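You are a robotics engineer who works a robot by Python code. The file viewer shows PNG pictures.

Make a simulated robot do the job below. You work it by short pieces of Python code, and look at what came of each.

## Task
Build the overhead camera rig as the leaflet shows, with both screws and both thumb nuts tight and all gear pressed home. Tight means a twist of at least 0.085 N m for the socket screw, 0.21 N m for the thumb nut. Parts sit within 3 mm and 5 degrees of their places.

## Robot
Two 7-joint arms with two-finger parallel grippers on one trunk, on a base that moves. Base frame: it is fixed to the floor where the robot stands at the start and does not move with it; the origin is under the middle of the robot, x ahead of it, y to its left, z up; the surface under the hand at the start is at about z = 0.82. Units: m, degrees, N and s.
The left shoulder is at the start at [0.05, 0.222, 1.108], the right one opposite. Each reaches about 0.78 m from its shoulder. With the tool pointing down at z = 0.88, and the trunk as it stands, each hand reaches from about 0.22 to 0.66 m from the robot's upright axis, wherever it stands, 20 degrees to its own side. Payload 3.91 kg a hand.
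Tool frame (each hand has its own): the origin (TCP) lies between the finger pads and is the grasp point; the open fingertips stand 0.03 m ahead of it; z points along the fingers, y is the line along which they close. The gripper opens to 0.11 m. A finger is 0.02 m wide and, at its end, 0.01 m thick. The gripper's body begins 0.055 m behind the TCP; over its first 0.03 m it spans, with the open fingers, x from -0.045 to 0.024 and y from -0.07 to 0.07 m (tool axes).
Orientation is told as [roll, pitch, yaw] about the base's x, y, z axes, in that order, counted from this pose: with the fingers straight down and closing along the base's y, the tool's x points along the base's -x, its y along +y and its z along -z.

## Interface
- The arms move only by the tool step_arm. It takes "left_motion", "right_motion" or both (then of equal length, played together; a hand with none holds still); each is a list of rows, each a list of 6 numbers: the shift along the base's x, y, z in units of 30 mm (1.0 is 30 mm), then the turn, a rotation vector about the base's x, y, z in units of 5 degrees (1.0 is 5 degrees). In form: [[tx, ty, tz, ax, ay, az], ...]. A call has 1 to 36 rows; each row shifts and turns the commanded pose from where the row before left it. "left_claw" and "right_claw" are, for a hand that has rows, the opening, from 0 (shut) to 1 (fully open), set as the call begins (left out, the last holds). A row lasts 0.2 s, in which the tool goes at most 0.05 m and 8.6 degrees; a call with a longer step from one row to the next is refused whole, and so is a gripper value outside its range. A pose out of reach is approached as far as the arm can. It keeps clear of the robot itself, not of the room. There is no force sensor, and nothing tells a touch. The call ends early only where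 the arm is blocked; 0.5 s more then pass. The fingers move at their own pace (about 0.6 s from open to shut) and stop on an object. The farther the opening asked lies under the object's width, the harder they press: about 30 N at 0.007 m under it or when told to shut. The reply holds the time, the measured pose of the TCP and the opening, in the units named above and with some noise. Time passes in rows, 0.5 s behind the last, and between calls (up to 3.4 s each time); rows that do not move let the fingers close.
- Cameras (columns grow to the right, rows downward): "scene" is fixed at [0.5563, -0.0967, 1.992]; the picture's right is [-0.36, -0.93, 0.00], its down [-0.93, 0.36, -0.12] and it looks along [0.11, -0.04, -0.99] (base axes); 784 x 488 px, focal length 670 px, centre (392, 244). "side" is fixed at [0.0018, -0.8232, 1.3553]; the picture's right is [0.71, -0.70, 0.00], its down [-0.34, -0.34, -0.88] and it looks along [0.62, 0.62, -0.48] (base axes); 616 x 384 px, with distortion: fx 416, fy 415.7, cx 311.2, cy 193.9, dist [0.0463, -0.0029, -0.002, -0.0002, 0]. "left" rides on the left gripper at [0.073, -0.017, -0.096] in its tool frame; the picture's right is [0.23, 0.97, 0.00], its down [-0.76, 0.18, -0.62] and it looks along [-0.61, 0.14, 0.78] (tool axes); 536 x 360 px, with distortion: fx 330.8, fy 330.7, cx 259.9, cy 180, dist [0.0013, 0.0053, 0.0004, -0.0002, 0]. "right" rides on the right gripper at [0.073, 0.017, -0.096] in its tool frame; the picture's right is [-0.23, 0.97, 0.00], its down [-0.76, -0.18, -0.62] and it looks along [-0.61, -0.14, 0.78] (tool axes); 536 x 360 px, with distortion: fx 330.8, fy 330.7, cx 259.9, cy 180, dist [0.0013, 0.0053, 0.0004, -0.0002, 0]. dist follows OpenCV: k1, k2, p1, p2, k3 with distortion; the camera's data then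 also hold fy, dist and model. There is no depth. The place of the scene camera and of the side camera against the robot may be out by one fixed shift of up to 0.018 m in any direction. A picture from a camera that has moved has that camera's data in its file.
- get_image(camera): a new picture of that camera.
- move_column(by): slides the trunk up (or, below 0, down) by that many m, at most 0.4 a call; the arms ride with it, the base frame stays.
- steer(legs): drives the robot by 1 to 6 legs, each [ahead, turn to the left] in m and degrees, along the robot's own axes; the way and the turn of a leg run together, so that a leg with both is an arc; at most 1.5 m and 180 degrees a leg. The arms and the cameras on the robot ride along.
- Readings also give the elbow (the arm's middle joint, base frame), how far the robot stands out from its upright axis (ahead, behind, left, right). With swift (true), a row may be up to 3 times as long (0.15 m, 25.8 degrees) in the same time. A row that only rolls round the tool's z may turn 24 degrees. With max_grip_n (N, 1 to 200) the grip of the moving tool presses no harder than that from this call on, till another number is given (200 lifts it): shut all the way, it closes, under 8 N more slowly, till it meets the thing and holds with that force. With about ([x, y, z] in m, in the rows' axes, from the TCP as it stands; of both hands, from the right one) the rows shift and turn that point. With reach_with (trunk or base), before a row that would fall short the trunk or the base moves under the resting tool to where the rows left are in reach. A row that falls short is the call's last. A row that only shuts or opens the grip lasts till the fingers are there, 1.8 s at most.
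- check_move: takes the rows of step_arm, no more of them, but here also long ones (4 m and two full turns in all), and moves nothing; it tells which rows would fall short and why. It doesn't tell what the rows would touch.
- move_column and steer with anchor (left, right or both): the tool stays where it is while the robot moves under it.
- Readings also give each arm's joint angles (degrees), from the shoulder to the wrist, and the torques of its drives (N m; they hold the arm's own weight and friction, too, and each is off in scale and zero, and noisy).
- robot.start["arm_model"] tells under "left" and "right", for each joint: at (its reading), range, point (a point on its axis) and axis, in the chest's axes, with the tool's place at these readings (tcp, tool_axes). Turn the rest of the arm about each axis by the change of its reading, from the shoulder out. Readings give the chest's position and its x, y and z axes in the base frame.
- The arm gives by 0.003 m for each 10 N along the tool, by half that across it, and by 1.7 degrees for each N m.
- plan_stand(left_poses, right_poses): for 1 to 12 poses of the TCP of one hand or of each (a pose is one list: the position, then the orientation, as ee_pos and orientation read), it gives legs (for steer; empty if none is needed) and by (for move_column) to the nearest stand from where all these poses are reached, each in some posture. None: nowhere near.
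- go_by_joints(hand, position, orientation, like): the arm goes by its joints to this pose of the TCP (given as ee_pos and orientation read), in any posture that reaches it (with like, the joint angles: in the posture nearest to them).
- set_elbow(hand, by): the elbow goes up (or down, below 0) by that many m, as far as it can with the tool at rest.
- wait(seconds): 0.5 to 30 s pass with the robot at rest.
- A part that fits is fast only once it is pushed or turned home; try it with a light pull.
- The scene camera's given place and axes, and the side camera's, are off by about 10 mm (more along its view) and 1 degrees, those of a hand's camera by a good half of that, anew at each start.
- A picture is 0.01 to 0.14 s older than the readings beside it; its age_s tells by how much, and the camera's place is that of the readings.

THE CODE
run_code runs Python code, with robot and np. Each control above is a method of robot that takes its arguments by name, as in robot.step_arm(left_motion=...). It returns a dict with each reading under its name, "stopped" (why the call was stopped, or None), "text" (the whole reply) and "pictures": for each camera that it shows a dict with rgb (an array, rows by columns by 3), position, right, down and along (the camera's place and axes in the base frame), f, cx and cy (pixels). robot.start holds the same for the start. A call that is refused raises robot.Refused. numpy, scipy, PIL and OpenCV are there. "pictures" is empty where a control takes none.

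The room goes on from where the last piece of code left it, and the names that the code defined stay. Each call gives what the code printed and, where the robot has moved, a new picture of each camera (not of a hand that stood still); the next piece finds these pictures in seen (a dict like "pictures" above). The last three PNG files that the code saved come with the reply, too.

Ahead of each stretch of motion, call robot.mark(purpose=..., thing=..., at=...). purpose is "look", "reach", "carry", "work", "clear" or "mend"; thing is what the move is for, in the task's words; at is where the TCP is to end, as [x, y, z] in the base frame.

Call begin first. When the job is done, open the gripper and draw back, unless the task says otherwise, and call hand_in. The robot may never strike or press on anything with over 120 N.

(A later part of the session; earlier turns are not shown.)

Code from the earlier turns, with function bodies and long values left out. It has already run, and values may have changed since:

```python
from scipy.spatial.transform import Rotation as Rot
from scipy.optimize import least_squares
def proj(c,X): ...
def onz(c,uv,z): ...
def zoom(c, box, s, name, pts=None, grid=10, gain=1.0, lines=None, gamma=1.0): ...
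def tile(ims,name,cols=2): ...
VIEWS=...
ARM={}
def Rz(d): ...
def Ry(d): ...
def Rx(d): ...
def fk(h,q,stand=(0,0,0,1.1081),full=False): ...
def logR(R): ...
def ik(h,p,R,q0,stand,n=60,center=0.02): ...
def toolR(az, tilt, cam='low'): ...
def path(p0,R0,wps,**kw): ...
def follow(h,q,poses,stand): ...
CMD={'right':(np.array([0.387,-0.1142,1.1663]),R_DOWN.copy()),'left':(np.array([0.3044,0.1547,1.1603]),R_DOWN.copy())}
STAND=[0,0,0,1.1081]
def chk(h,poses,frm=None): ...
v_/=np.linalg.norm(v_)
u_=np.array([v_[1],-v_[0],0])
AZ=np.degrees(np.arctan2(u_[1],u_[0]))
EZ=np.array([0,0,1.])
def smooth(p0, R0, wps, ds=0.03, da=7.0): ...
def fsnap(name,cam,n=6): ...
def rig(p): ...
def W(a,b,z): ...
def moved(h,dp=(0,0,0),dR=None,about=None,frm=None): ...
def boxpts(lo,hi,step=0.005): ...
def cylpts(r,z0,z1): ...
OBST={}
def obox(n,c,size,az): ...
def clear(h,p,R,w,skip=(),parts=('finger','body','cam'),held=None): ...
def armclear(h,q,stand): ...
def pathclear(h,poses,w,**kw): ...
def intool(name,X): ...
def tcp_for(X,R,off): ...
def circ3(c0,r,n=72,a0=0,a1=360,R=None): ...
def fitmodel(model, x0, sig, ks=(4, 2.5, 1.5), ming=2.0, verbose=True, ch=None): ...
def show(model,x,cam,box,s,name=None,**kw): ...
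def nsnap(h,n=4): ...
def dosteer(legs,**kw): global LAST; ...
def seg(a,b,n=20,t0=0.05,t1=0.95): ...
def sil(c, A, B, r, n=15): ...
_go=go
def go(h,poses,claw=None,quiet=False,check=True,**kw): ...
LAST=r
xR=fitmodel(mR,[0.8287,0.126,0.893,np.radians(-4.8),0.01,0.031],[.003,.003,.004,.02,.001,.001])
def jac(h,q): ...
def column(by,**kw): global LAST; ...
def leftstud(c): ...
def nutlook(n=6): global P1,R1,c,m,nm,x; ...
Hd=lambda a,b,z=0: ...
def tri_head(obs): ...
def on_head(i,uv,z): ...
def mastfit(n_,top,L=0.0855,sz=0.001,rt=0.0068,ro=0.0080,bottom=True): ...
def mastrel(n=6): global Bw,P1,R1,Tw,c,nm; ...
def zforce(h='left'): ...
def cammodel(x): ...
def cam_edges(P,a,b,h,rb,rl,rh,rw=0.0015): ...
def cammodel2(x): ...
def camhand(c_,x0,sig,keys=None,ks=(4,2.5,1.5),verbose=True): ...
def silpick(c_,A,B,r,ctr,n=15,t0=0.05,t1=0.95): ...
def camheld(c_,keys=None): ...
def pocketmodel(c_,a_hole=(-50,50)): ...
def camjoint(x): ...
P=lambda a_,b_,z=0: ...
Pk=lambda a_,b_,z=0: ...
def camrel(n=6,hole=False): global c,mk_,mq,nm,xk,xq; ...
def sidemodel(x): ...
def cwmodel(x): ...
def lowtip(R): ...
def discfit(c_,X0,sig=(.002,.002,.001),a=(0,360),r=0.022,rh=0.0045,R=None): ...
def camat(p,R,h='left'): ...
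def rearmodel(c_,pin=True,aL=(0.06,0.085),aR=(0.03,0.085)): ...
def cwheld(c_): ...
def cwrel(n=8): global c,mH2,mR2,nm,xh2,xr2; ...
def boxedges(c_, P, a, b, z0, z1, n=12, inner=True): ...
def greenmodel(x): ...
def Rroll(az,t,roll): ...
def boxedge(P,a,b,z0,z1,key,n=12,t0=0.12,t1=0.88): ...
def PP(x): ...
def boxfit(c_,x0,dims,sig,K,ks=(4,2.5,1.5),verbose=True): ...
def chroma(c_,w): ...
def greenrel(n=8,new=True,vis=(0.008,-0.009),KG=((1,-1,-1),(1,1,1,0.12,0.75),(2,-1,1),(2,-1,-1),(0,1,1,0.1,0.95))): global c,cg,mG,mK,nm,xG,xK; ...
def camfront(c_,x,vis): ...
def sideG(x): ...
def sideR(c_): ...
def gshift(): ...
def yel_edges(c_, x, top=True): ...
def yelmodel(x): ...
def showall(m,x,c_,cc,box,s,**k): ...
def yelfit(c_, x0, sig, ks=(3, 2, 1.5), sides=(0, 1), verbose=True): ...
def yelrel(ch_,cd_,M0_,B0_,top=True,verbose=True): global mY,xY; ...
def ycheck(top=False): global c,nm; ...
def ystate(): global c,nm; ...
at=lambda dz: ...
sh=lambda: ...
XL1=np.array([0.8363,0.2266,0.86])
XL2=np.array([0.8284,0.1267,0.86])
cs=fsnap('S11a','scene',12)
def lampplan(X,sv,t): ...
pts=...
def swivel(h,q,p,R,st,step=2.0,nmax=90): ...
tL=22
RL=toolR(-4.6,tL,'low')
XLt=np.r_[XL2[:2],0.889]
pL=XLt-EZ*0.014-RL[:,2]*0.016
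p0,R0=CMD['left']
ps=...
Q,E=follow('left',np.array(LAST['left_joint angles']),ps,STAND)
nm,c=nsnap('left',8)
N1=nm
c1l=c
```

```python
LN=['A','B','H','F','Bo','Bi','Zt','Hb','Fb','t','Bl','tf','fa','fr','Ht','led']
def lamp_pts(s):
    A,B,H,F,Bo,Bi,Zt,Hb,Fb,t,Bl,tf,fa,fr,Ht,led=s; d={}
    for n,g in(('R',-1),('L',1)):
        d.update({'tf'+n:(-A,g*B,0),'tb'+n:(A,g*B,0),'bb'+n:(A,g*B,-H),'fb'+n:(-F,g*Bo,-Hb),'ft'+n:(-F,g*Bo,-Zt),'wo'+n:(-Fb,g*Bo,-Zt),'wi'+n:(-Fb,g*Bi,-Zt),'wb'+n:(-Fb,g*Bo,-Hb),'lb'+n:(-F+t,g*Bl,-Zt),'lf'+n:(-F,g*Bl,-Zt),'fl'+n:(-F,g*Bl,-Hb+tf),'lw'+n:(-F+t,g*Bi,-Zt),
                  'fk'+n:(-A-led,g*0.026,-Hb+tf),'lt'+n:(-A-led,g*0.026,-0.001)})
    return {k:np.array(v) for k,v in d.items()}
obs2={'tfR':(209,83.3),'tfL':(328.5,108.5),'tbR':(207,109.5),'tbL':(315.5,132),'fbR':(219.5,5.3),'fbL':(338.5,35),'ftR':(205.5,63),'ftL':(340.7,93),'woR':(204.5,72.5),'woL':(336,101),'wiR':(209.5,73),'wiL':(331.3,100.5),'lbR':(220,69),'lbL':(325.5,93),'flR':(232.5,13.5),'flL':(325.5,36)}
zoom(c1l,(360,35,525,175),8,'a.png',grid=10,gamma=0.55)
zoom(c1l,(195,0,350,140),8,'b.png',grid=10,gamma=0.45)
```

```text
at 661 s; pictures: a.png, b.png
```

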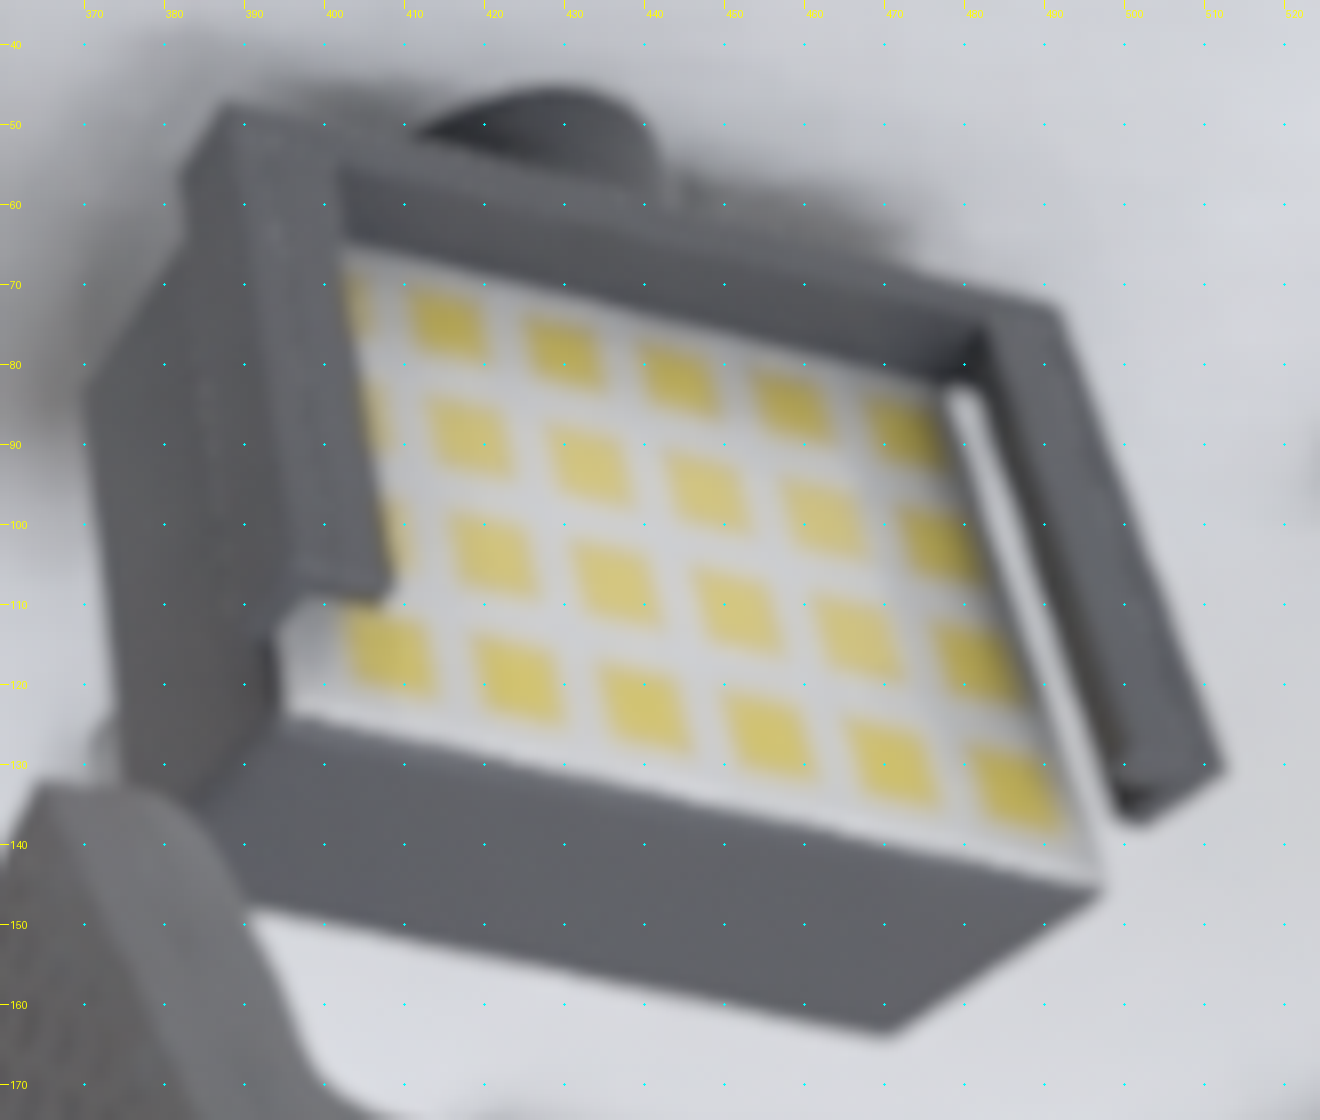

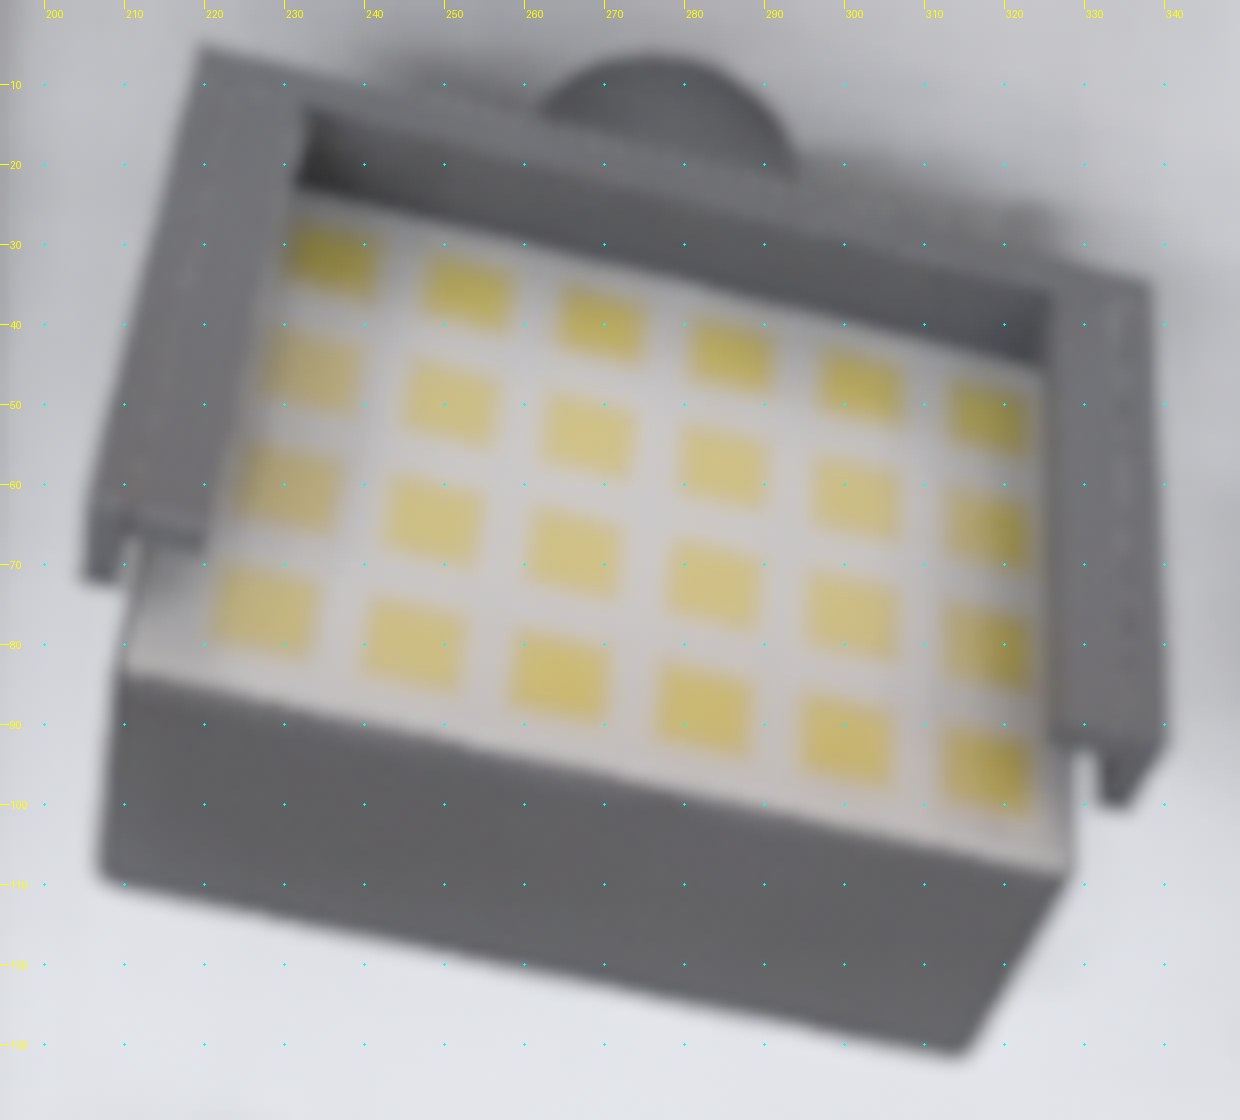

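```python
obs2={'tfR':(209.2,83.3),'tfL':(328.6,108.7),'tbR':(206.7,109.7),'tbL':(315.3,132),'fbR':(219.5,5.2),'fbL':(338.3,34.8),'ftR':(205.5,62.7),'ftL':(340.7,92.7),'woR':(204.7,72),'woL':(336,101),'wiR':(209.6,73),'wiL':(331.6,100.3),'lbR':(220,69),'lbL':(325.3,92.3),'flR':(232.7,13.3),'flL':(325.7,36.2),'lwR':(210.5,66.6),'lwL':(331.6,93.3)}
obs1={'tfR':(394.8,123.5),'tfL':(497.5,145.7),'tbL':(470.7,164.6),'fbR':(387.5,47.3),'fbL':(491.5,72.7),'ftL':(512.8,131),'woL':(502.3,138.2),'wbR':(381.8,56.8),'bbR':(369.8,83),'lfR':(408.8,107.5),'lbR':(407,110),'flR':(401.8,55.2),'flL':(483,74.3)}
obsS={'1':{'tbL':(141,241.7),'tbR':(176,231.2),'fbR':(192.7,249.7)},'2':{'tbL':(198.5,224.4),'tbR':(234,213.5),'fbR':(247.6,233)}}
s0=np.array([10,32,46,19,35.5,33,8,46,11,2,27.5,2,0,10,65,0.5])/1000
def lampP(y): 
    R=Rz(np.degrees(y[3])); return lambda q:y[:3]+np.array(q)@R.T
def res(x):
    s=x[:16]; d=lamp_pts(s); y2=x[16:20]; y1=np.r_[x[20:22],x[18],x[22]]; r=[]
    for y,ob,k in((y2,obs2,'2'),(y1,obs1,'1')):
        P=lampP(y); r+=[(proj(c1l,P(d[n]))[0]-uv)/0.4 for n,uv in ob.items()]+[(proj(cs,P(d[n])+x[23:26])[0]-uv)/0.5 for n,uv in obsS[k].items()]
        arc=[(262,14),(268,8.2),(276,6),(285,8),(291,14),(294,21)] if k=='2' else [(411.5,51),(420,47),(429,45.2),(436,47),(441,52),(443,58)]
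        g=onz(c1l,arc,y[2]-s[14]); cen=P([s[12],0,0]); r.append((np.linalg.norm(g[:,:2]-cen[:2],axis=1)-s[13])/0.0003)
        for uv in([(231.5,23),(325,46)] if k=='2' else [(402,64.5),(478,82)]):
            q=(onz(c1l,uv,y[2]-s[7]+s[11])-y[:3])@Rz(np.degrees(y[3])); r.append([(q[0]+s[0]+s[15])/0.0004])
    r+=[(s-s0)/0.005,[(s[15]-0.0005)/0.0005,(y2[2]-s[14]-0.8243)/0.0007],x[23:26]/0.001]
    return np.concatenate([np.ravel(a) for a in r])
sol=least_squares(res,np.r_[s0,XL2[:2],0.889,-0.08,XL1[:2],-0.08,0,0,0],x_scale=0.001,loss='soft_l1'); xl=sol.x; sd=np.sqrt(np.diag(np.linalg.inv(sol.jac.T@sol.jac)))
print({n:(round(v*1000,1),round(e*1000,1)) for n,v,e in zip(LN,xl,sd)}); print(xl[16:23],np.degrees(xl[[19,22]]),xl[23:],np.sqrt(np.mean(sol.fun**2)))
```

```text
{'A': (np.float64(10.2), np.float64(0.1)), 'B': (np.float64(31.2), np.float64(0.2)), 'H': (np.float64(50.3), np.float64(0.5)), 'F': (np.float64(18.0), np.float64(0.2)), 'Bo': (np.float64(34.6), np.float64(0.2)), 'Bi': (np.float64(32.0), np.float64(0.2)), 'Zt': (np.float64(5.4), np.float64(0.2)), 'Hb': (np.float64(50.5), np.float64(0.4)), 'Fb': (np.float64(11.4), np.float64(0.2)), 't': (np.float64(2.0), np.float64(0.2)), 'Bl': (np.float64(27.1), np.float64(0.2)), 'tf': (np.float64(4.0), np.float64(0.3)), 'fa': (np.float64(-4.4), np.float64(0.7)), 'fr': (np.float64(11.2), np.float64(0.5)), 'Ht': (np.float64(66.5), np.float64(0.5)), 'led': (np.float64(1.7), np.float64(0.4))}
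[ 0.828   0.1269  0.8905 -0.0769  0.8359  0.2266 -0.0764] [-4.4066 -4.3793] [ 0.0012 -0.0003  0.0002] 1.1045901830526836
at 661 s; pictures: none, as the robot has not moved
```

```python
LS=xl[:16].copy(); yL2=xl[16:20].copy(); yL1=np.r_[xl[20:22],xl[18],xl[22]]
def lamp_edges(s,keys=None):
    d=lamp_pts(s); A,B,H,F,Bo,Bi,Zt,Hb,Fb,t,Bl,tf,fa,fr,Ht,led=s; S=lambda a,b,n=14,t0=.1,t1=.9:seg(d[a],d[b],n,t0,t1)
    E=dict(tf=S('tfR','tfL',20),tb=S('tbR','tbL',20),tR=S('tfR','tbR',8,.2,.8),tL=S('tfL','tbL',8,.2,.8),fb=np.vstack([S('fbR','fbL',8,.03,.28)]),fb2=S('fbR','fbL',8,.72,.97),foR=S('fbR','ftR'),foL=S('fbL','ftL'),
           liR=seg((-F,-Bl,-Hb+0.016),(-F,-Bl,-Zt),12),liL=seg((-F,Bl,-Hb+0.016),(-F,Bl,-Zt),12),fk=S('fkR','fkL',16),foot=circ3((fa,0,-Ht),fr,14,130,230))
    return E if keys is None else {k:E[k] for k in keys}
def lampfit(c_,x0,sig,keys=None,ks=(3,2,1.5),verbose=True):
    E=lamp_edges(LS,keys)
    def m(x):
        R=Rz(np.degrees(x[3]))@Ry(np.degrees(x[4]))@Rx(np.degrees(x[5])); return [(c_,x[:3]+e@R.T,0) for e in E.values()]
    return fitmodel(m,np.array(x0,float),sig,ks=ks,ming=1.2,verbose=verbose),m
xa,ma=lampfit(c1l,[*yL2,0,0],[.001,.001,.0005,.02,1e-4,1e-4]); print(np.round(xa*1000,1),np.degrees(xa[3]))
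e=VIEWS[N1]['p']-CMD['left'][0]; aL=np.degrees(xa[3])
RL=toolR(aL+0.3,tL,'low'); pL=PP(xa)(0.0045,0,-0.014)-RL[:,2]*0.016-e*0.8
obox('lamp1',lampP(yL1)([-0.004,0,-0.033]),(0.0284,0.0692,0.066),np.degrees(yL1[3]))
ps=path(*CMD['left'],[(pL,RL)],ds=0.016); print(pathclear('left',ps,0.076,skip=('lamp2',)))
go('left',ps,claw=0.69)
nm,c=nsnap('left',8); N2=nm; c2l=c
xb,mb=lampfit(c2l,xa,[.002,.002,.001,.02,1e-4,1e-4]); print(np.round(xb*1000,1),np.degrees(xb[3]),intool(N2,xb[:3]),np.degrees(np.arctan2(*VIEWS[N2]['R'][1::-1,1]))-90)
show(mb,xb,c2l,(140,30,420,240),5,'a.png',gamma=0.6)
```

```text
fit n 140 / 154 inl 136 med 0.15 sd [0.12 0.05 0.14 3.03 0.1  0.1 ]
[827.3 126.8 891.3 -80.8  -0.    0. ] -4.6314097924211515
((0.0112, 'finger', 'lamp1'), 3)
t=662.3 left cmd [0.8254 0.1263 0.8923] meas-cmd [ 0.9  0.3 -0.8] [-0.19 -0.09 -0.14] fk-cmd [ 0.4  1.4 -1.2] [-0.13 -0.06 -0.07] open 0.0763
   q [ 34.4  91.5 -35.2  75.9  79.5 -70.8  33.6] tau [5.33, 10.97, 6.03, -0.78, -0.2, 0.41, 0.02] chest z 1.0628 stopped: None
L202 cam-cmd [-0.7  0.5 -0.4] [-0.17  0.   -0.15]
fit n 151 / 154 inl 120 med 0.28 sd [0.08 0.04 0.09 2.9  0.1  0.1 ]
[826.9 126.8 891.6 -84.7  -0.   -0. ] -4.850818493768237 [-0.0012 -0.0002  0.0004] -4.450303208615978
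at 662 s; pictures: scene, left, side, a.png
```

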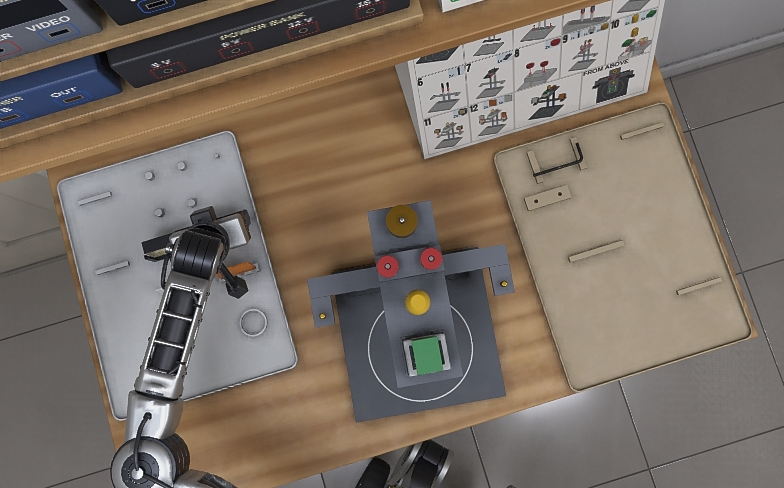

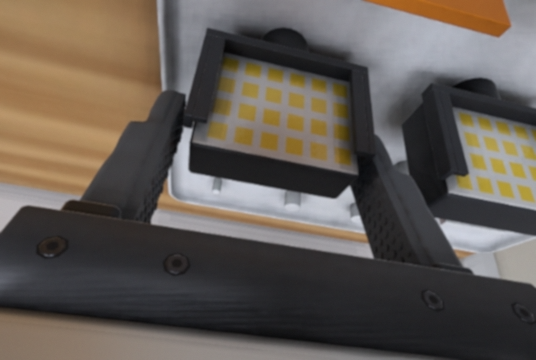

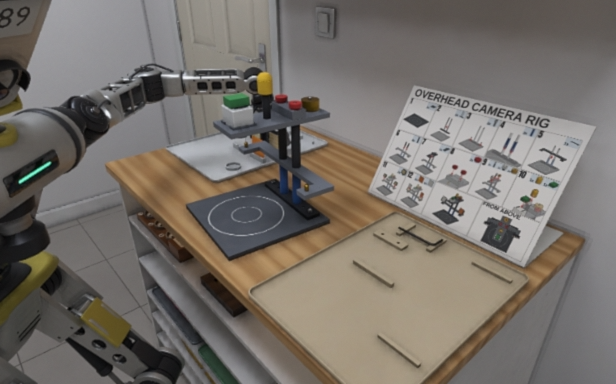

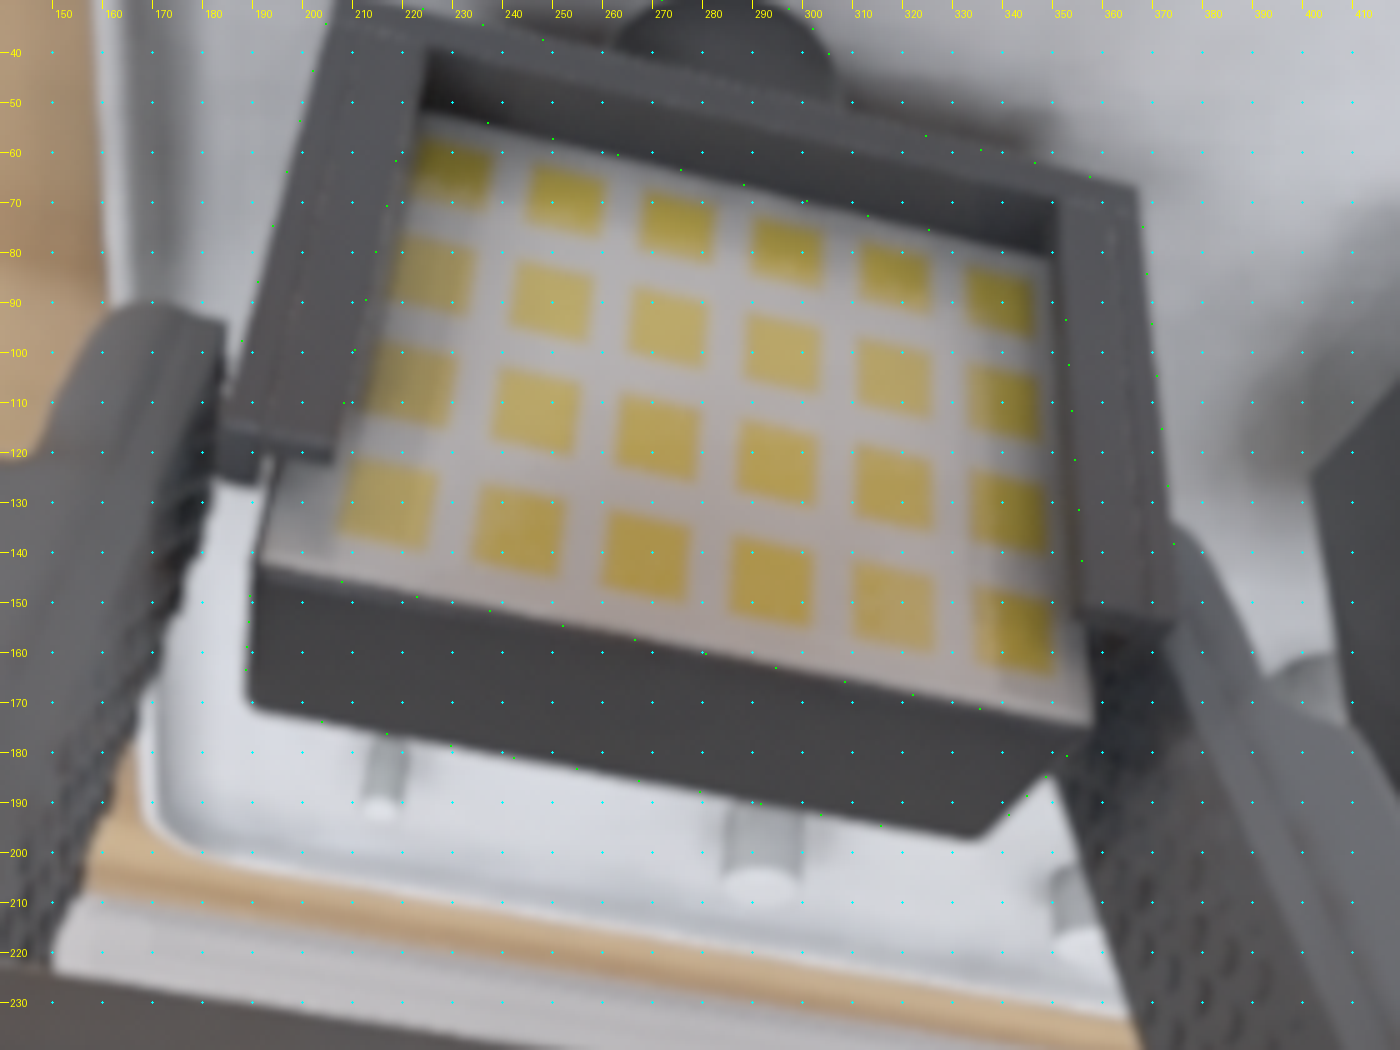

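```python
go('left',[moved('left',(0.0007,0,0))],claw=0.0,check=False)
nm,c=nsnap('left',8); N3=nm; c3l=c
def lampjoint(x):
    s=x[:16]; out=[]
    for c_,y,keys in((c1l,np.r_[x[16:20]],None),(c2l,np.r_[x[16:19]+x[20:23],x[19]+x[23]],['tf','tb','tR','fb','fb2','foR','foL','liR','liL','fk','foot']),(c1l,np.r_[x[24:26],x[18],x[26]],['tf','tL','fb','fb2','foL','liR','liL','fk','foot'])):
        out+=[(c_,lampP(y)(e),0) for e in lamp_edges(s,keys).values()]
    return out
sg=np.array([.3,.3,.01,.3,.3,.01,.01,.5,.01,.01,.3,.5,1,.7,.7,.3])/1000
xj=fitmodel(lampjoint,np.r_[LS,yL2,0,0,0,0,yL1[:2],yL1[3]],np.r_[sg,.001,.001,.001,.01,.0004,.0004,.0004,.002,.001,.001,.01],ks=(2.5,2,1.5),ming=1.2)
print({n:round(float(v*1000),1) for n,v in zip(LN,xj)},np.round(xj[16:]*1000,1))
LS=xj[:16].copy(); KH=['tf','tb','fb','fb2','foR','foL','liR','liL','fk','foot']
xc_,mc_=lampfit(c3l,xb,[.002,.002,.001,.02,.01,.01],KH); print(np.round(xc_[:3]*1000,1),np.degrees(xc_[3:]),intool(N3,xc_[:3]))
show(mc_,xc_,c3l,(160,10,400,220),5,'a.png',gamma=0.6)
```

```text
t=663.2 left cmd [0.8261 0.1263 0.8923] meas-cmd [-0.1 -0.8 -0.5] [-0.08  0.11 -0.11] fk-cmd [ 0.3  0.8 -1.3] [-0.08  0.1  -0.11] open 0.0633
   q [ 34.6  91.  -34.8  75.5  79.1 -71.4  33.3] tau [5.86, 10.66, 6.28, -0.98, -0.29, 0.45, -0.02] chest z 1.0627 stopped: None
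L203 cam-cmd [-0.2  1.6 -1.1] [-0.04  0.13 -0.12]
fit n 406 / 412 inl 382 med 0.11 sd [0.06 0.12 0.01 0.19 0.12 0.01 0.01 0.23 0.01 0.01 0.1  0.45 0.43 0.32 0.33 0.31 0.48 0.05 0.42 2.01 0.14 0.05 0.21 1.8  0.51 0.37 1.92]
{'A': 10.5, 'B': 31.5, 'H': 50.3, 'F': 18.3, 'Bo': 34.6, 'Bi': 32.0, 'Zt': 5.4, 'Hb': 50.5, 'Fb': 11.4, 't': 2.0, 'Bl': 27.0, 'tf': 4.5, 'fa': -4.1, 'fr': 11.5, 'Ht': 66.5, 'led': 1.6} [827.6 126.8 891.  -79.2  -0.4   0.    0.3  -0.4 835.6 226.2 -77.6]
fit n 136 / 138 inl 133 med 0.11 sd [0.12 0.06 0.09 3.06 1.75 2.12]
[827.6 126.6 891. ] [-4.7547 -0.0126 -0.0544] [-0.0013 -0.0001  0.0009]
at 663 s; pictures: scene, left, side, a.png
```

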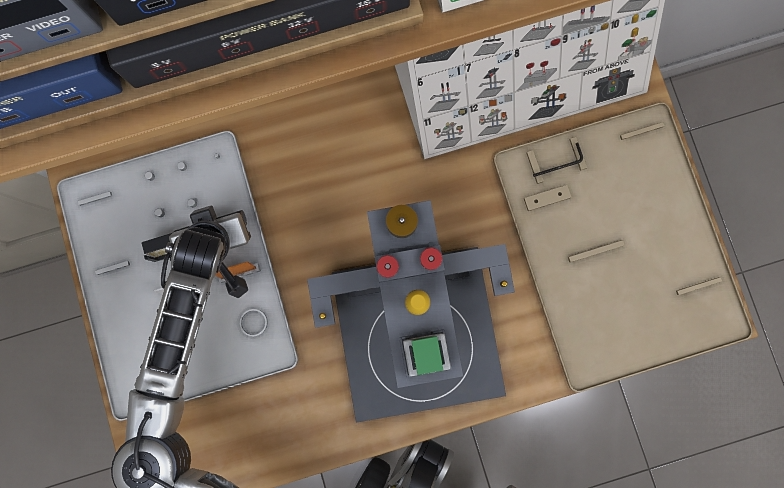

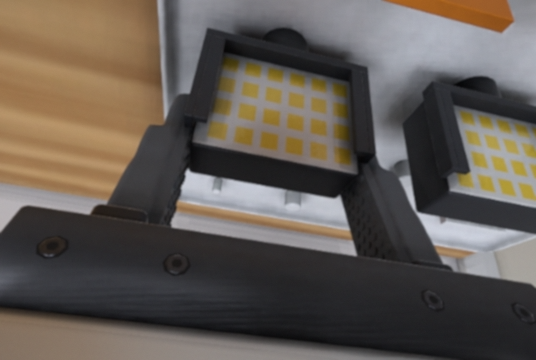

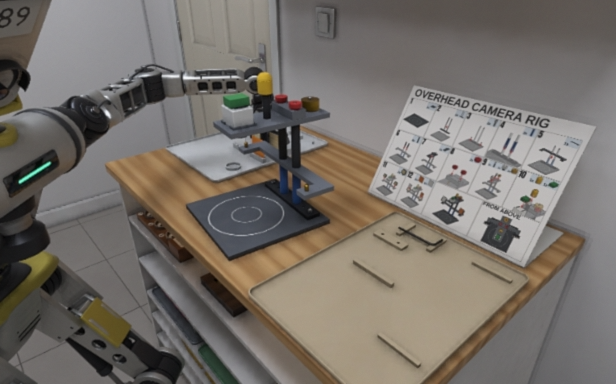

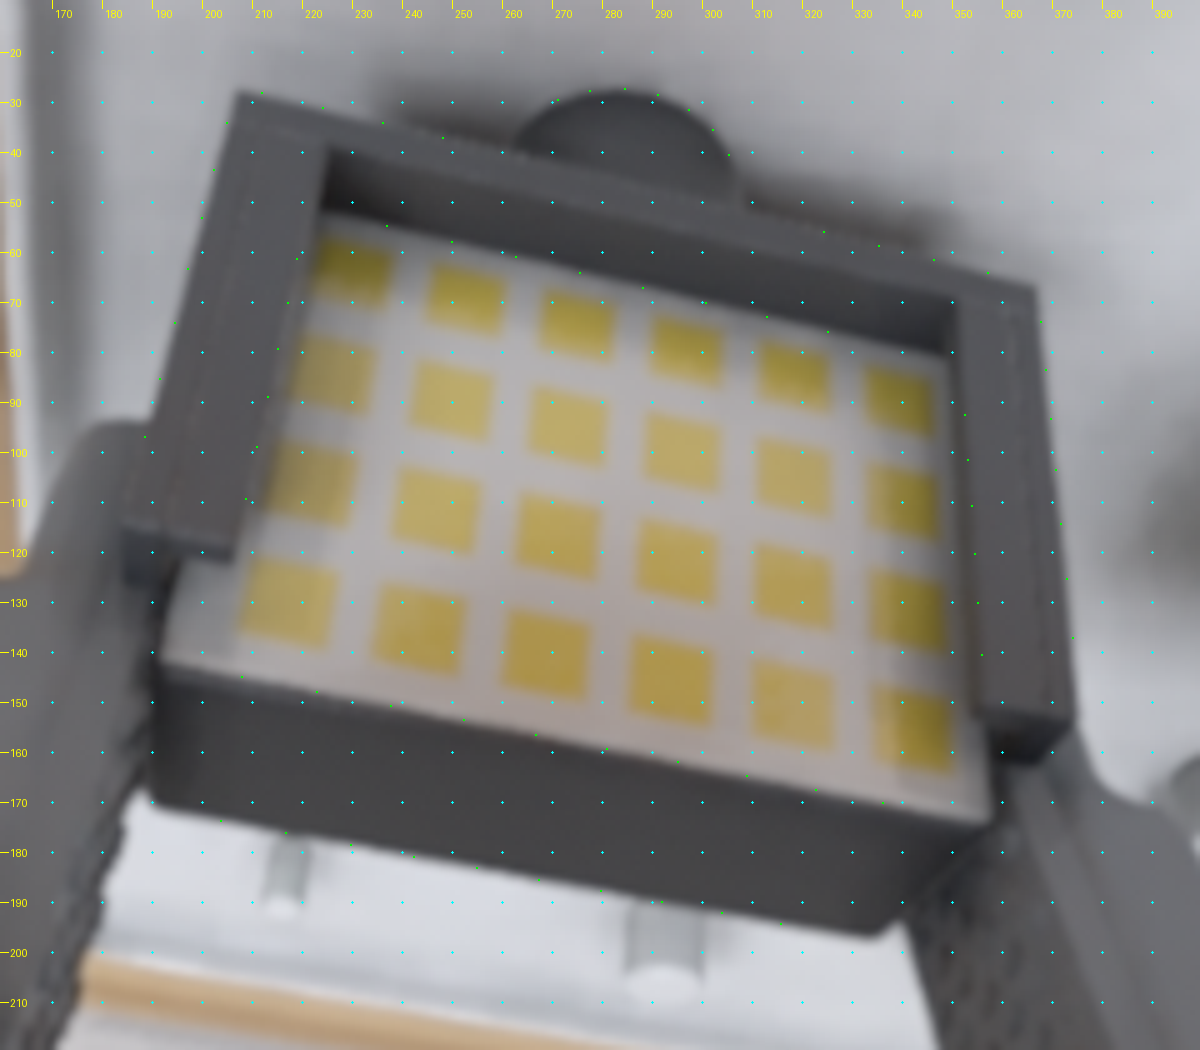

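```python
del OBST['lamp2']
V=VIEWS[N3]; Lt=intool(N3,xc_[:3]); LR=V['R'].T@Rz(np.degrees(xc_[3]))   # lamp axes in the tool frame
heldL=np.vstack([boxpts([-.0183,-.0346,-.0505],[.0105,.0346,0]),cylpts(0.0115,-0.0665,-0.05)+[-0.004,0,0]])@LR.T+Lt
Ft=Lt+LR@np.array([LS[12],0,-LS[14]])
RL2=Rz(AZ)@LR.T; StR=W(-0.0465,-0.144,0.1195); pH=tcp_for(StR+EZ*0.022,RL2,Ft)
p0,R0=CMD['left']; RA=Rz(3)@R0; pA=W(-0.10,0.275,0.26)
ps1=smooth(p0,R0,[(p0+EZ*0.03,R0),(p0+EZ*0.085,R0),(p0+EZ*0.15-u_*0.07,R0),(pA,RA)])
print(len(ps1),pathclear('left',ps1[1:],0.064,held=heldL),chk('left',ps1))
Q,E=follow('left',np.array(LAST['left_joint angles']),ps1,STAND); print(Q[-1].round(),E.max())
for dh,dz in[(-12,0.08),(-14,0.10)]:
    st=[STAND[0],STAND[1],STAND[2]+dh,STAND[3]+dz]; b=np.r_[STAND[:2],0]; pB=b+Rz(dh)@(pA-b)+EZ*dz; RB=Rz(dh)@RA
    ps2=smooth(pB,RB,[(W(-0.145,0.06,0.375),RL2),(W(-0.145,-0.06,0.375),RL2),(W(-0.10,-0.15,0.31),RL2),(pH+EZ*0.02-u_*0.005,RL2),(pH,RL2)])
    Q2,E2=follow('left',Q[-1],ps2+[(pH-EZ*0.02,RL2),(pH-EZ*0.036,RL2)],st); print(rig(pB),len(ps2),pathclear('left',ps2,0.064,held=heldL),E2.max(),Q2[-1].round(),[armclear('left',q,st)[0] for q in Q2[::3]],armclear('left',Q2[-1],st))
```

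```text
12 ((0.0333, 'held', 'lamp1'), 0) True
[ 56. 132. -30. 120. 109. -91.  51.] 0.0001358259534073637
[-59.43 167.97 340.  ] 17 ((0.0185, 'held', 'greenOn'), 6) 0.00011148111532435564 [-45. 135.  37. 106.  93. -69. 101.] [0.1936, 0.1936, 0.1936, 0.1836, 0.1391, 0.0746, 0.0357] (0.0357, 'fore', 'beaconOn')
[-54.89 149.4  360.  ] 17 ((0.0185, 'held', 'greenOn'), 5) 9.934627314372425e-05 [-45. 134.  33. 108.  91. -67. 104.] [0.1957, 0.1957, 0.1957, 0.1843, 0.1428, 0.0787, 0.0405] (0.0405, 'fore', 'beaconOn')
at 663 s; pictures: scene, side
```

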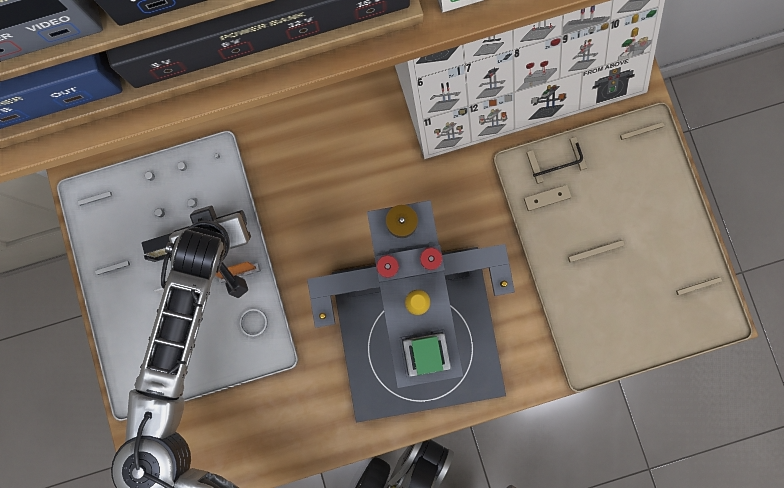

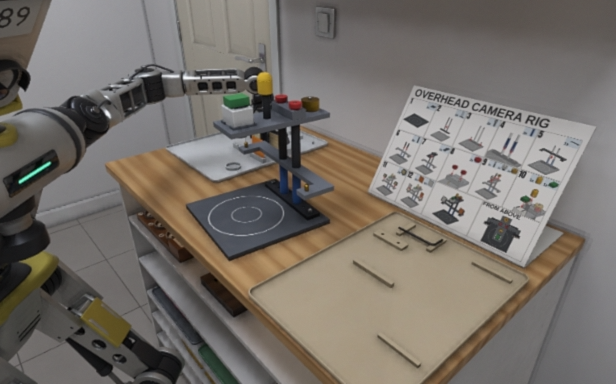

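```python
robot.mark(purpose='carry',thing='right lamp',at=list(pH-EZ*0.034))
go('left',[(p0+EZ*0.008,R0)]+ps1)
column(0.10)
dosteer([[0,-14]])
print(rig(CMD['left'][0]))
pB,RB=CMD['left']
ps2=smooth(pB,RB,[(W(-0.135,0.055,0.385),RL2),(W(-0.14,-0.06,0.385),RL2),(W(-0.10,-0.15,0.31),RL2),(pH+EZ*0.02-u_*0.005,RL2),(pH,RL2)])
Q2,E2=follow('left',np.array(LAST['left_joint angles']),ps2+[(pH-EZ*0.02,RL2),(pH-EZ*0.036,RL2)],STAND); print(len(ps2),pathclear('left',ps2,0.064,held=heldL),E2.max(),Q2[-1].round(),[armclear('left',q,STAND)[0] for q in Q2[::3]],armclear('left',Q2[-1],STAND),chk('left',ps2+[(pH-EZ*0.02,RL2),(pH-EZ*0.04,RL2)]))
```

```text
t=666.3 left cmd [0.5938 0.1506 1.0913] meas-cmd [2.6 0.2 0.7] [-0.   -0.1  -0.37] fk-cmd [ 0.9  1.2 -0.3] [ 0.01 -0.07 -0.28] open 0.0633
   q [ 63.3 124.6 -31.3 119.6 103.9 -99.3  53.4] tau [-0.29, 3.85, 5.22, -3.72, -0.34, 0.17, -0.04] chest z 1.0629 stopped: None
column 0.10139999999999993 None
t=668.0 left cmd [0.5938 0.1506 1.1913] meas-cmd [ 2.5 -0.  -0.6] [-0.   -0.1  -0.37] fk-cmd [1.1 1.6 0.4] [ 0.06 -0.11 -0.32] open 0.0633
   q [ 63.1 125.  -31.5 119.7 104.  -98.8  53.2] tau [-0.49, 3.68, 5.41, -3.77, -0.36, 0.17, -0.04] chest z 1.1643 stopped: None
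None [0.0656, 0.0128, -64.7] [0.0663, 0.0088, np.float64(-64.72904179253048), 1.1643]
t=669.4 left cmd [0.6137 0.0196 1.1913] meas-cmd [0.1 0.7 0.3] [-0.03 -0.1  -0.31] fk-cmd [1.4 0.8 0.2] [ 0.01 -0.08 -0.41] open 0.0633
   q [ 63.1 124.9 -31.5 119.7 104.  -98.8  53.2] tau [0.12, 4.38, 5.07, -3.62, -0.44, 0.28, -0.02] chest z 1.1643 stopped: None
t=669.4 right cmd [-0.1515 -0.4727  1.0704] meas-cmd [-0.9  0.4  0.6] [-0.38 -0.34  0.19] fk-cmd [-0.1  1.   0.9] [-0.32 -0.22  0.18] open 0.0468
   q [ 123.   113.5 -102.   126.6  -81.9   72.7  -10.6] tau [0.93, -5.28, 6.47, 0.16, 0.19, -0.66, 0.01] chest z 1.1643 stopped: None
[-53.77 150.79 360.  ]
17 ((0.0224, 'held', 'studR'), 16) 9.936799060713046e-05 [-45. 134.  33. 108.  90. -66. 104.] [0.1958, 0.1958, 0.1958, 0.1841, 0.1431, 0.0791, 0.0409] (0.0409, 'fore', 'beaconOn') True
at 669 s; pictures: scene, right, left, side
```

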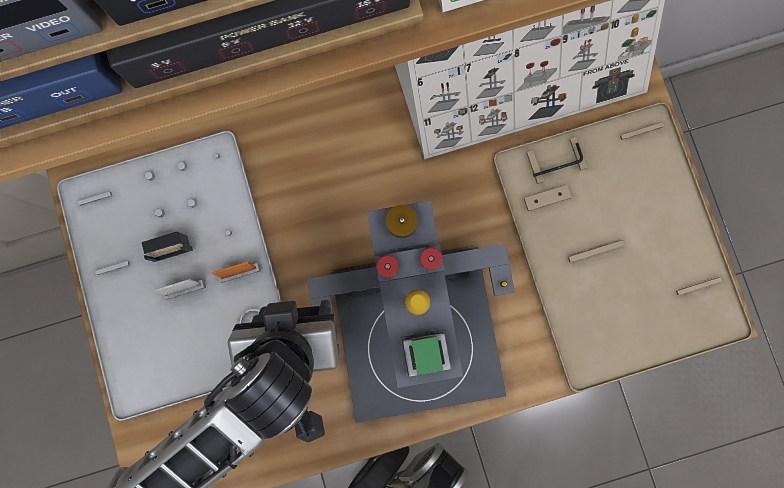

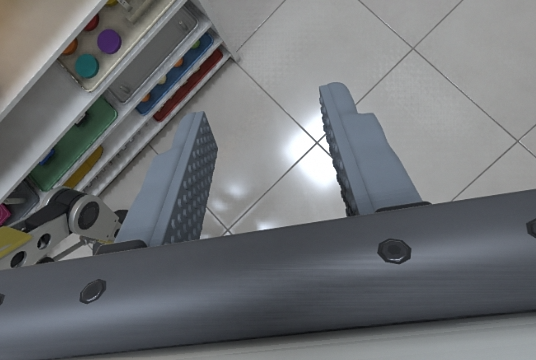

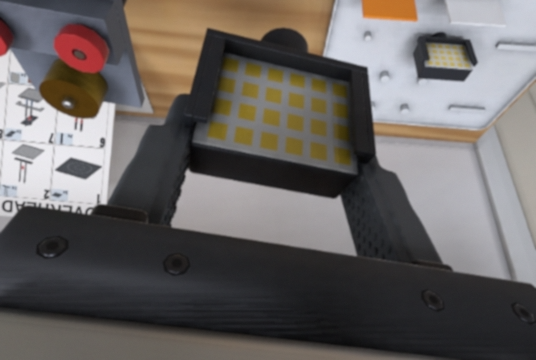

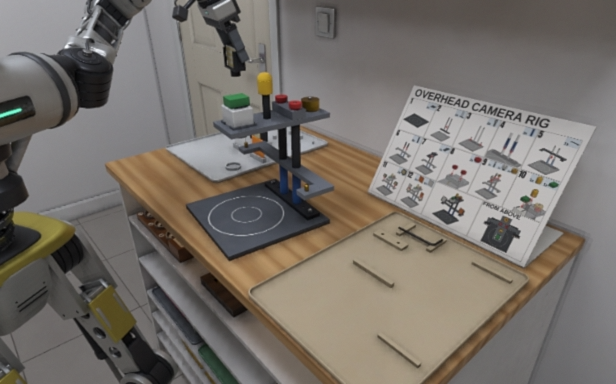

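```python
csP=fsnap('S11b','scene',8)
go('left',ps2[:-3])
q=np.array(LAST['left_joint angles']); Q2,E2=follow('left',q,ps2[-3:]+[(pH-EZ*0.02,RL2),(pH-EZ*0.036,RL2)],STAND); ac=armclear('left',Q2[-1],STAND); print(ac,Q2[-1].round())
assert ac[0]>0.02
go('left',ps2[-3:])
nm,c=nsnap('left',8); N4=nm; c4l=c; cd4=fsnap('S11c','side',12); V=VIEWS[N4]; Fw=V['p']+V['R']@Ft
zoom(c,(180,0,400,120),5,'a.png',grid=10,gamma=0.6,pts=proj(c,[Fw,StR]))
zoom(cd4,(275,120,345,205),11,'b.png',grid=10,gamma=0.6,pts=proj(cd4,[Fw,StR]))
zoom(csP,(218,222,240,244),25,'c.png',grid=2,pts=proj(csP,[lampP(xj[16:20])([a,0,-0.055]) for a in(0,-0.004)]))
```

```text
t=672.7 left cmd [ 0.5217 -0.2674  1.117 ] meas-cmd [-0.6  1.4  1. ] [-0.17 -0.28 -0.32] fk-cmd [1.1 1.5 0.5] [-0.2  -0.3  -0.43] open 0.0633
   q [-34.1 134.2  43.4 109.  101.5 -82.5 100.8] tau [10.03, 3.97, 5.16, -3.9, -0.47, -0.08, 0.03] chest z 1.1645 stopped: None
(0.0409, 'fore', 'beaconOn') [-45. 134.  33. 108.  90. -66. 104.]
t=673.7 left cmd [ 0.5633 -0.2709  1.0397] meas-cmd [ 0.9  0.8 -0.2] [-0.17 -0.28 -0.32] fk-cmd [ 1.5  2.1 -0. ] [-0.17 -0.21 -0.43] open 0.0633
   q [-42.2 131.1  37.  107.8  92.1 -72.6 100.6] tau [10.58, 4.14, 5.63, -3.22, -0.4, -0.11, 0.0] chest z 1.1645 stopped: None
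L204 cam-cmd [-0.1  3.2  0.3] [-0.25 -0.27 -0.34]
at 674 s; pictures: scene, left, side, a.png, b.png, c.png
```

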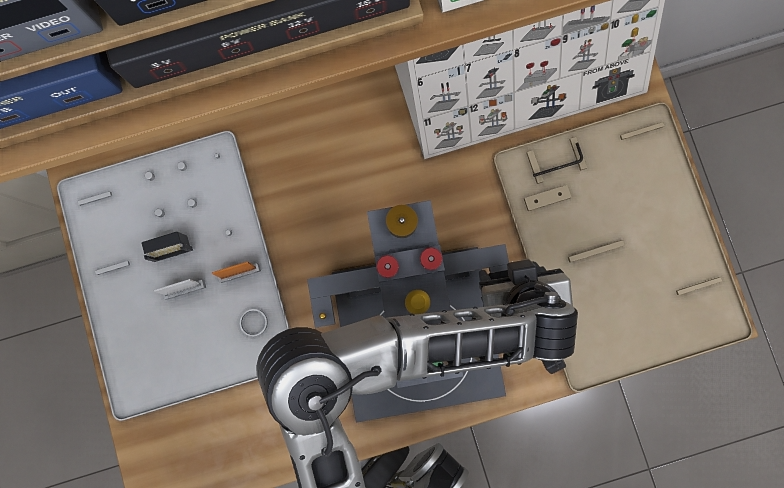

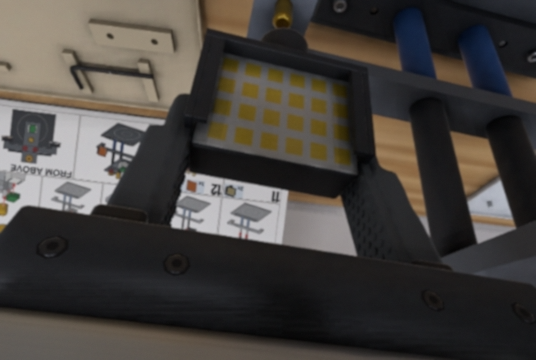

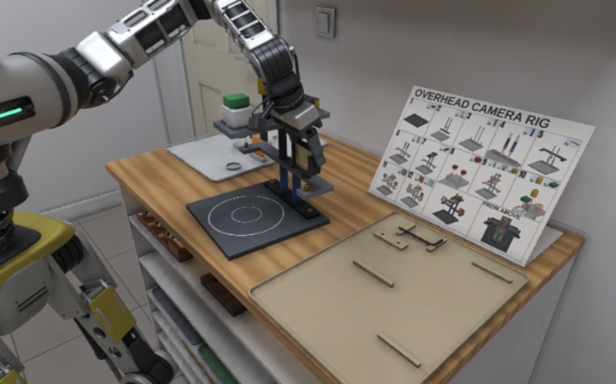

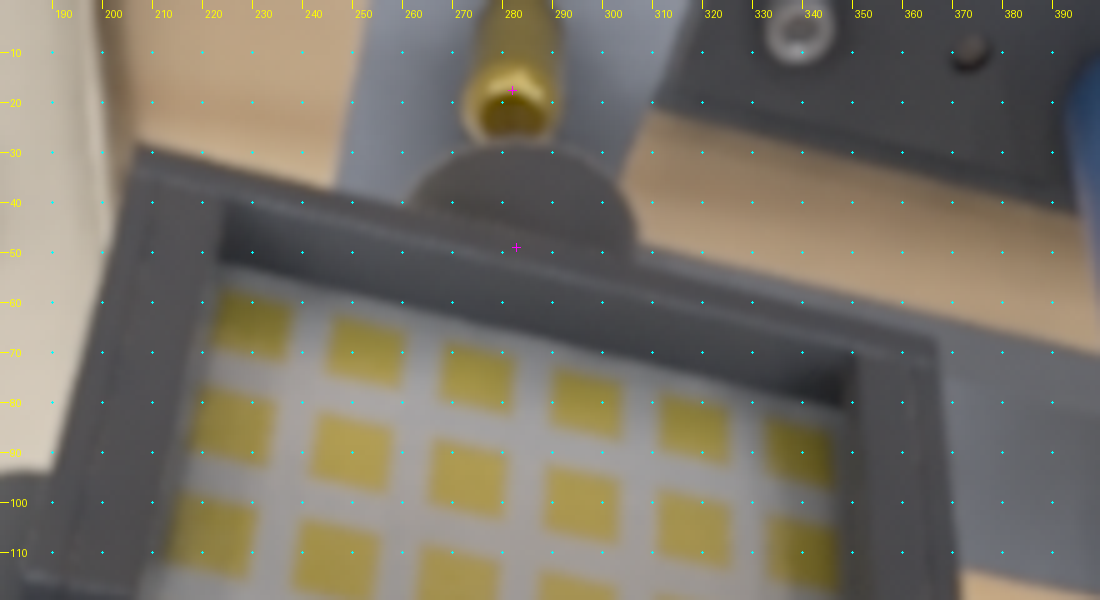

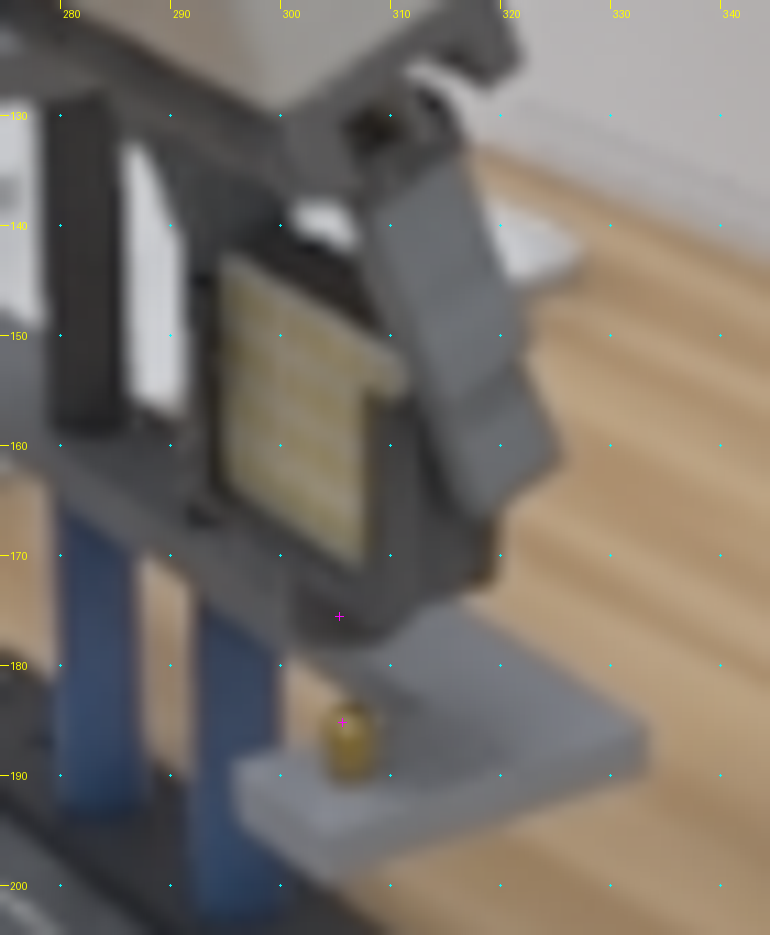

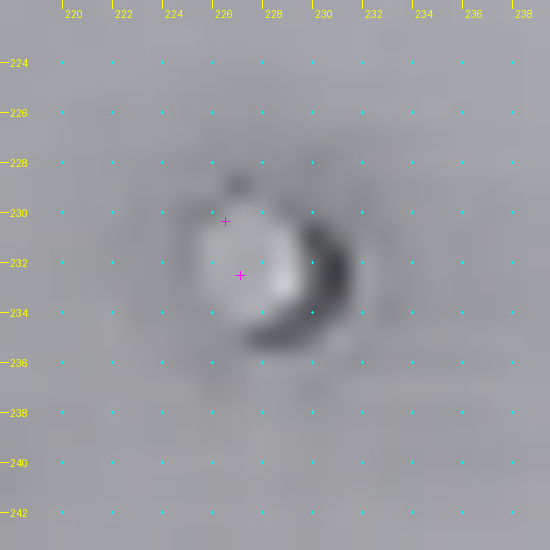

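```python
zoom(c4l,(0,100,170,210),9,None,grid=0,gamma=0.8).rotate(180).save('c.png')
def lamprel(ch_,cd_,x0,S0,sv,top=True,side=True,verbose=True,base=False,SS=(0.0036,0.005,0.0015),SSs=(.0004,.0003,.0005)):
    global xR,mRl
    E=lamp_edges(LS,KH); fa,fr,Ht=LS[12:15]
    def mRl(x):
        R=Rz(np.degrees(x[3]))@Ry(np.degrees(x[4]))@Rx(np.degrees(x[5])); P=lambda q:x[:3]+np.array(q)@R.T; S=x[6:9]; s=x[9:12]; rt,rs,chh=x[12:15]
        out=[(ch_,P(e),0) for e in E.values()]; az=np.degrees(np.arctan2(*(ch_['position']-S)[1::-1]))
        if top: out+=[(ch_,circ3(S,rt,16,az-120,az+120),0)]
        out+=[(ch_,e,0) for e in sil(ch_,S-EZ*(0.002 if top else 0.008),S-EZ*0.012,rs,8)]
        if base: out+=[(ch_,circ3(S-EZ*0.012,rs,12,az-70,az+70),0)]
        if side:
            azd=np.degrees(np.arctan2(*(cd_['position']-S)[1::-1])); A,B,H,F,Bo=LS[:5]; Hb=LS[7]; Zt=LS[6]; Bl=LS[10]
            out+=[(cd_,e,0) for e in sil(cd_,S+s-EZ*(0.003 if top else 0.007),S+s-EZ*0.011,rs,5)]+[(cd_,circ3(S+s-EZ*0.012,rs,5,azd-50,azd+50),0)]
            out+=[(cd_,circ3(P([fa,0,-Ht])+s,fr,10,azd-50,azd+60),0),(cd_,s+P(seg((-F,-Bl,-0.040),(-F,-Bl,-0.01),10)),0),(cd_,s+P(seg((-A,-0.025,0),(-A,0.028,0),10)),0),(cd_,s+P(seg((A,-B,-0.036),(A,-B,-0.049),5)),0),(cd_,s+P(seg((-A-LS[15],-0.018,-Hb+LS[11]),(-A-LS[15],0.025,-Hb+LS[11]),10)),0)]
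        return out
    xR=fitmodel(mRl,[*x0,*S0,0,0,0,*SS],[.0007,.0007,.0007,.01,.01,.01,.003,.003,.001,.0015,.0015,.0015,*SSs],ks=(4,2.5,1.3),ming=1.0,verbose=verbose)
    Fw=PP(xR)(fa,0,-Ht); D=Fw-xR[6:9]
    print('stud',rig(xR[6:9]),'D',np.round(D@Rz(AZ)*1000,2),'ang',np.degrees(xR[3:6]).round(2),'side',np.round(xR[9:12]*1000,2),np.round(xR[12:]*1000,2))
    ims=[show(mRl,xR,ch_,(190,0,380,200),4.2,gamma=0.6)]
    if side: u,v=proj(cd_,S0)[0].astype(int); ims.append(show(mRl,xR,cd_,(u-25,v-50,u+25,v+15),12.9,gamma=0.6))
    tile(ims,'a.png'); return D
def lampx(nm_):
    V=VIEWS[nm_]; R=V['R']@LR; e=Rot.from_matrix(R).as_euler('ZYX'); return np.r_[V['p']+V['R']@Lt,e]
S0=onz(c4l,(282.3,22.7),StR[2]); print(rig(S0))
D=lamprel(c4l,cd4,lampx(N4),S0,-1)
```

```text
[ -43.8  -143.06  119.5 ]
fit n 225 / 230 inl 214 med 0.16 sd [0.12 0.06 0.09 2.69 1.94 2.3  0.86 0.08 1.24 1.41 1.41 0.97 0.1  0.12 0.5 ]
stud [ -45.79 -143.67  123.16] D [ 0.36  1.71 18.37] ang [-11.98  -0.41  -0.09] side [-0.48 -1.85 -0.4 ] [3.14 4.62 1.5 ]
at 674 s; pictures: c.png, a.png
```

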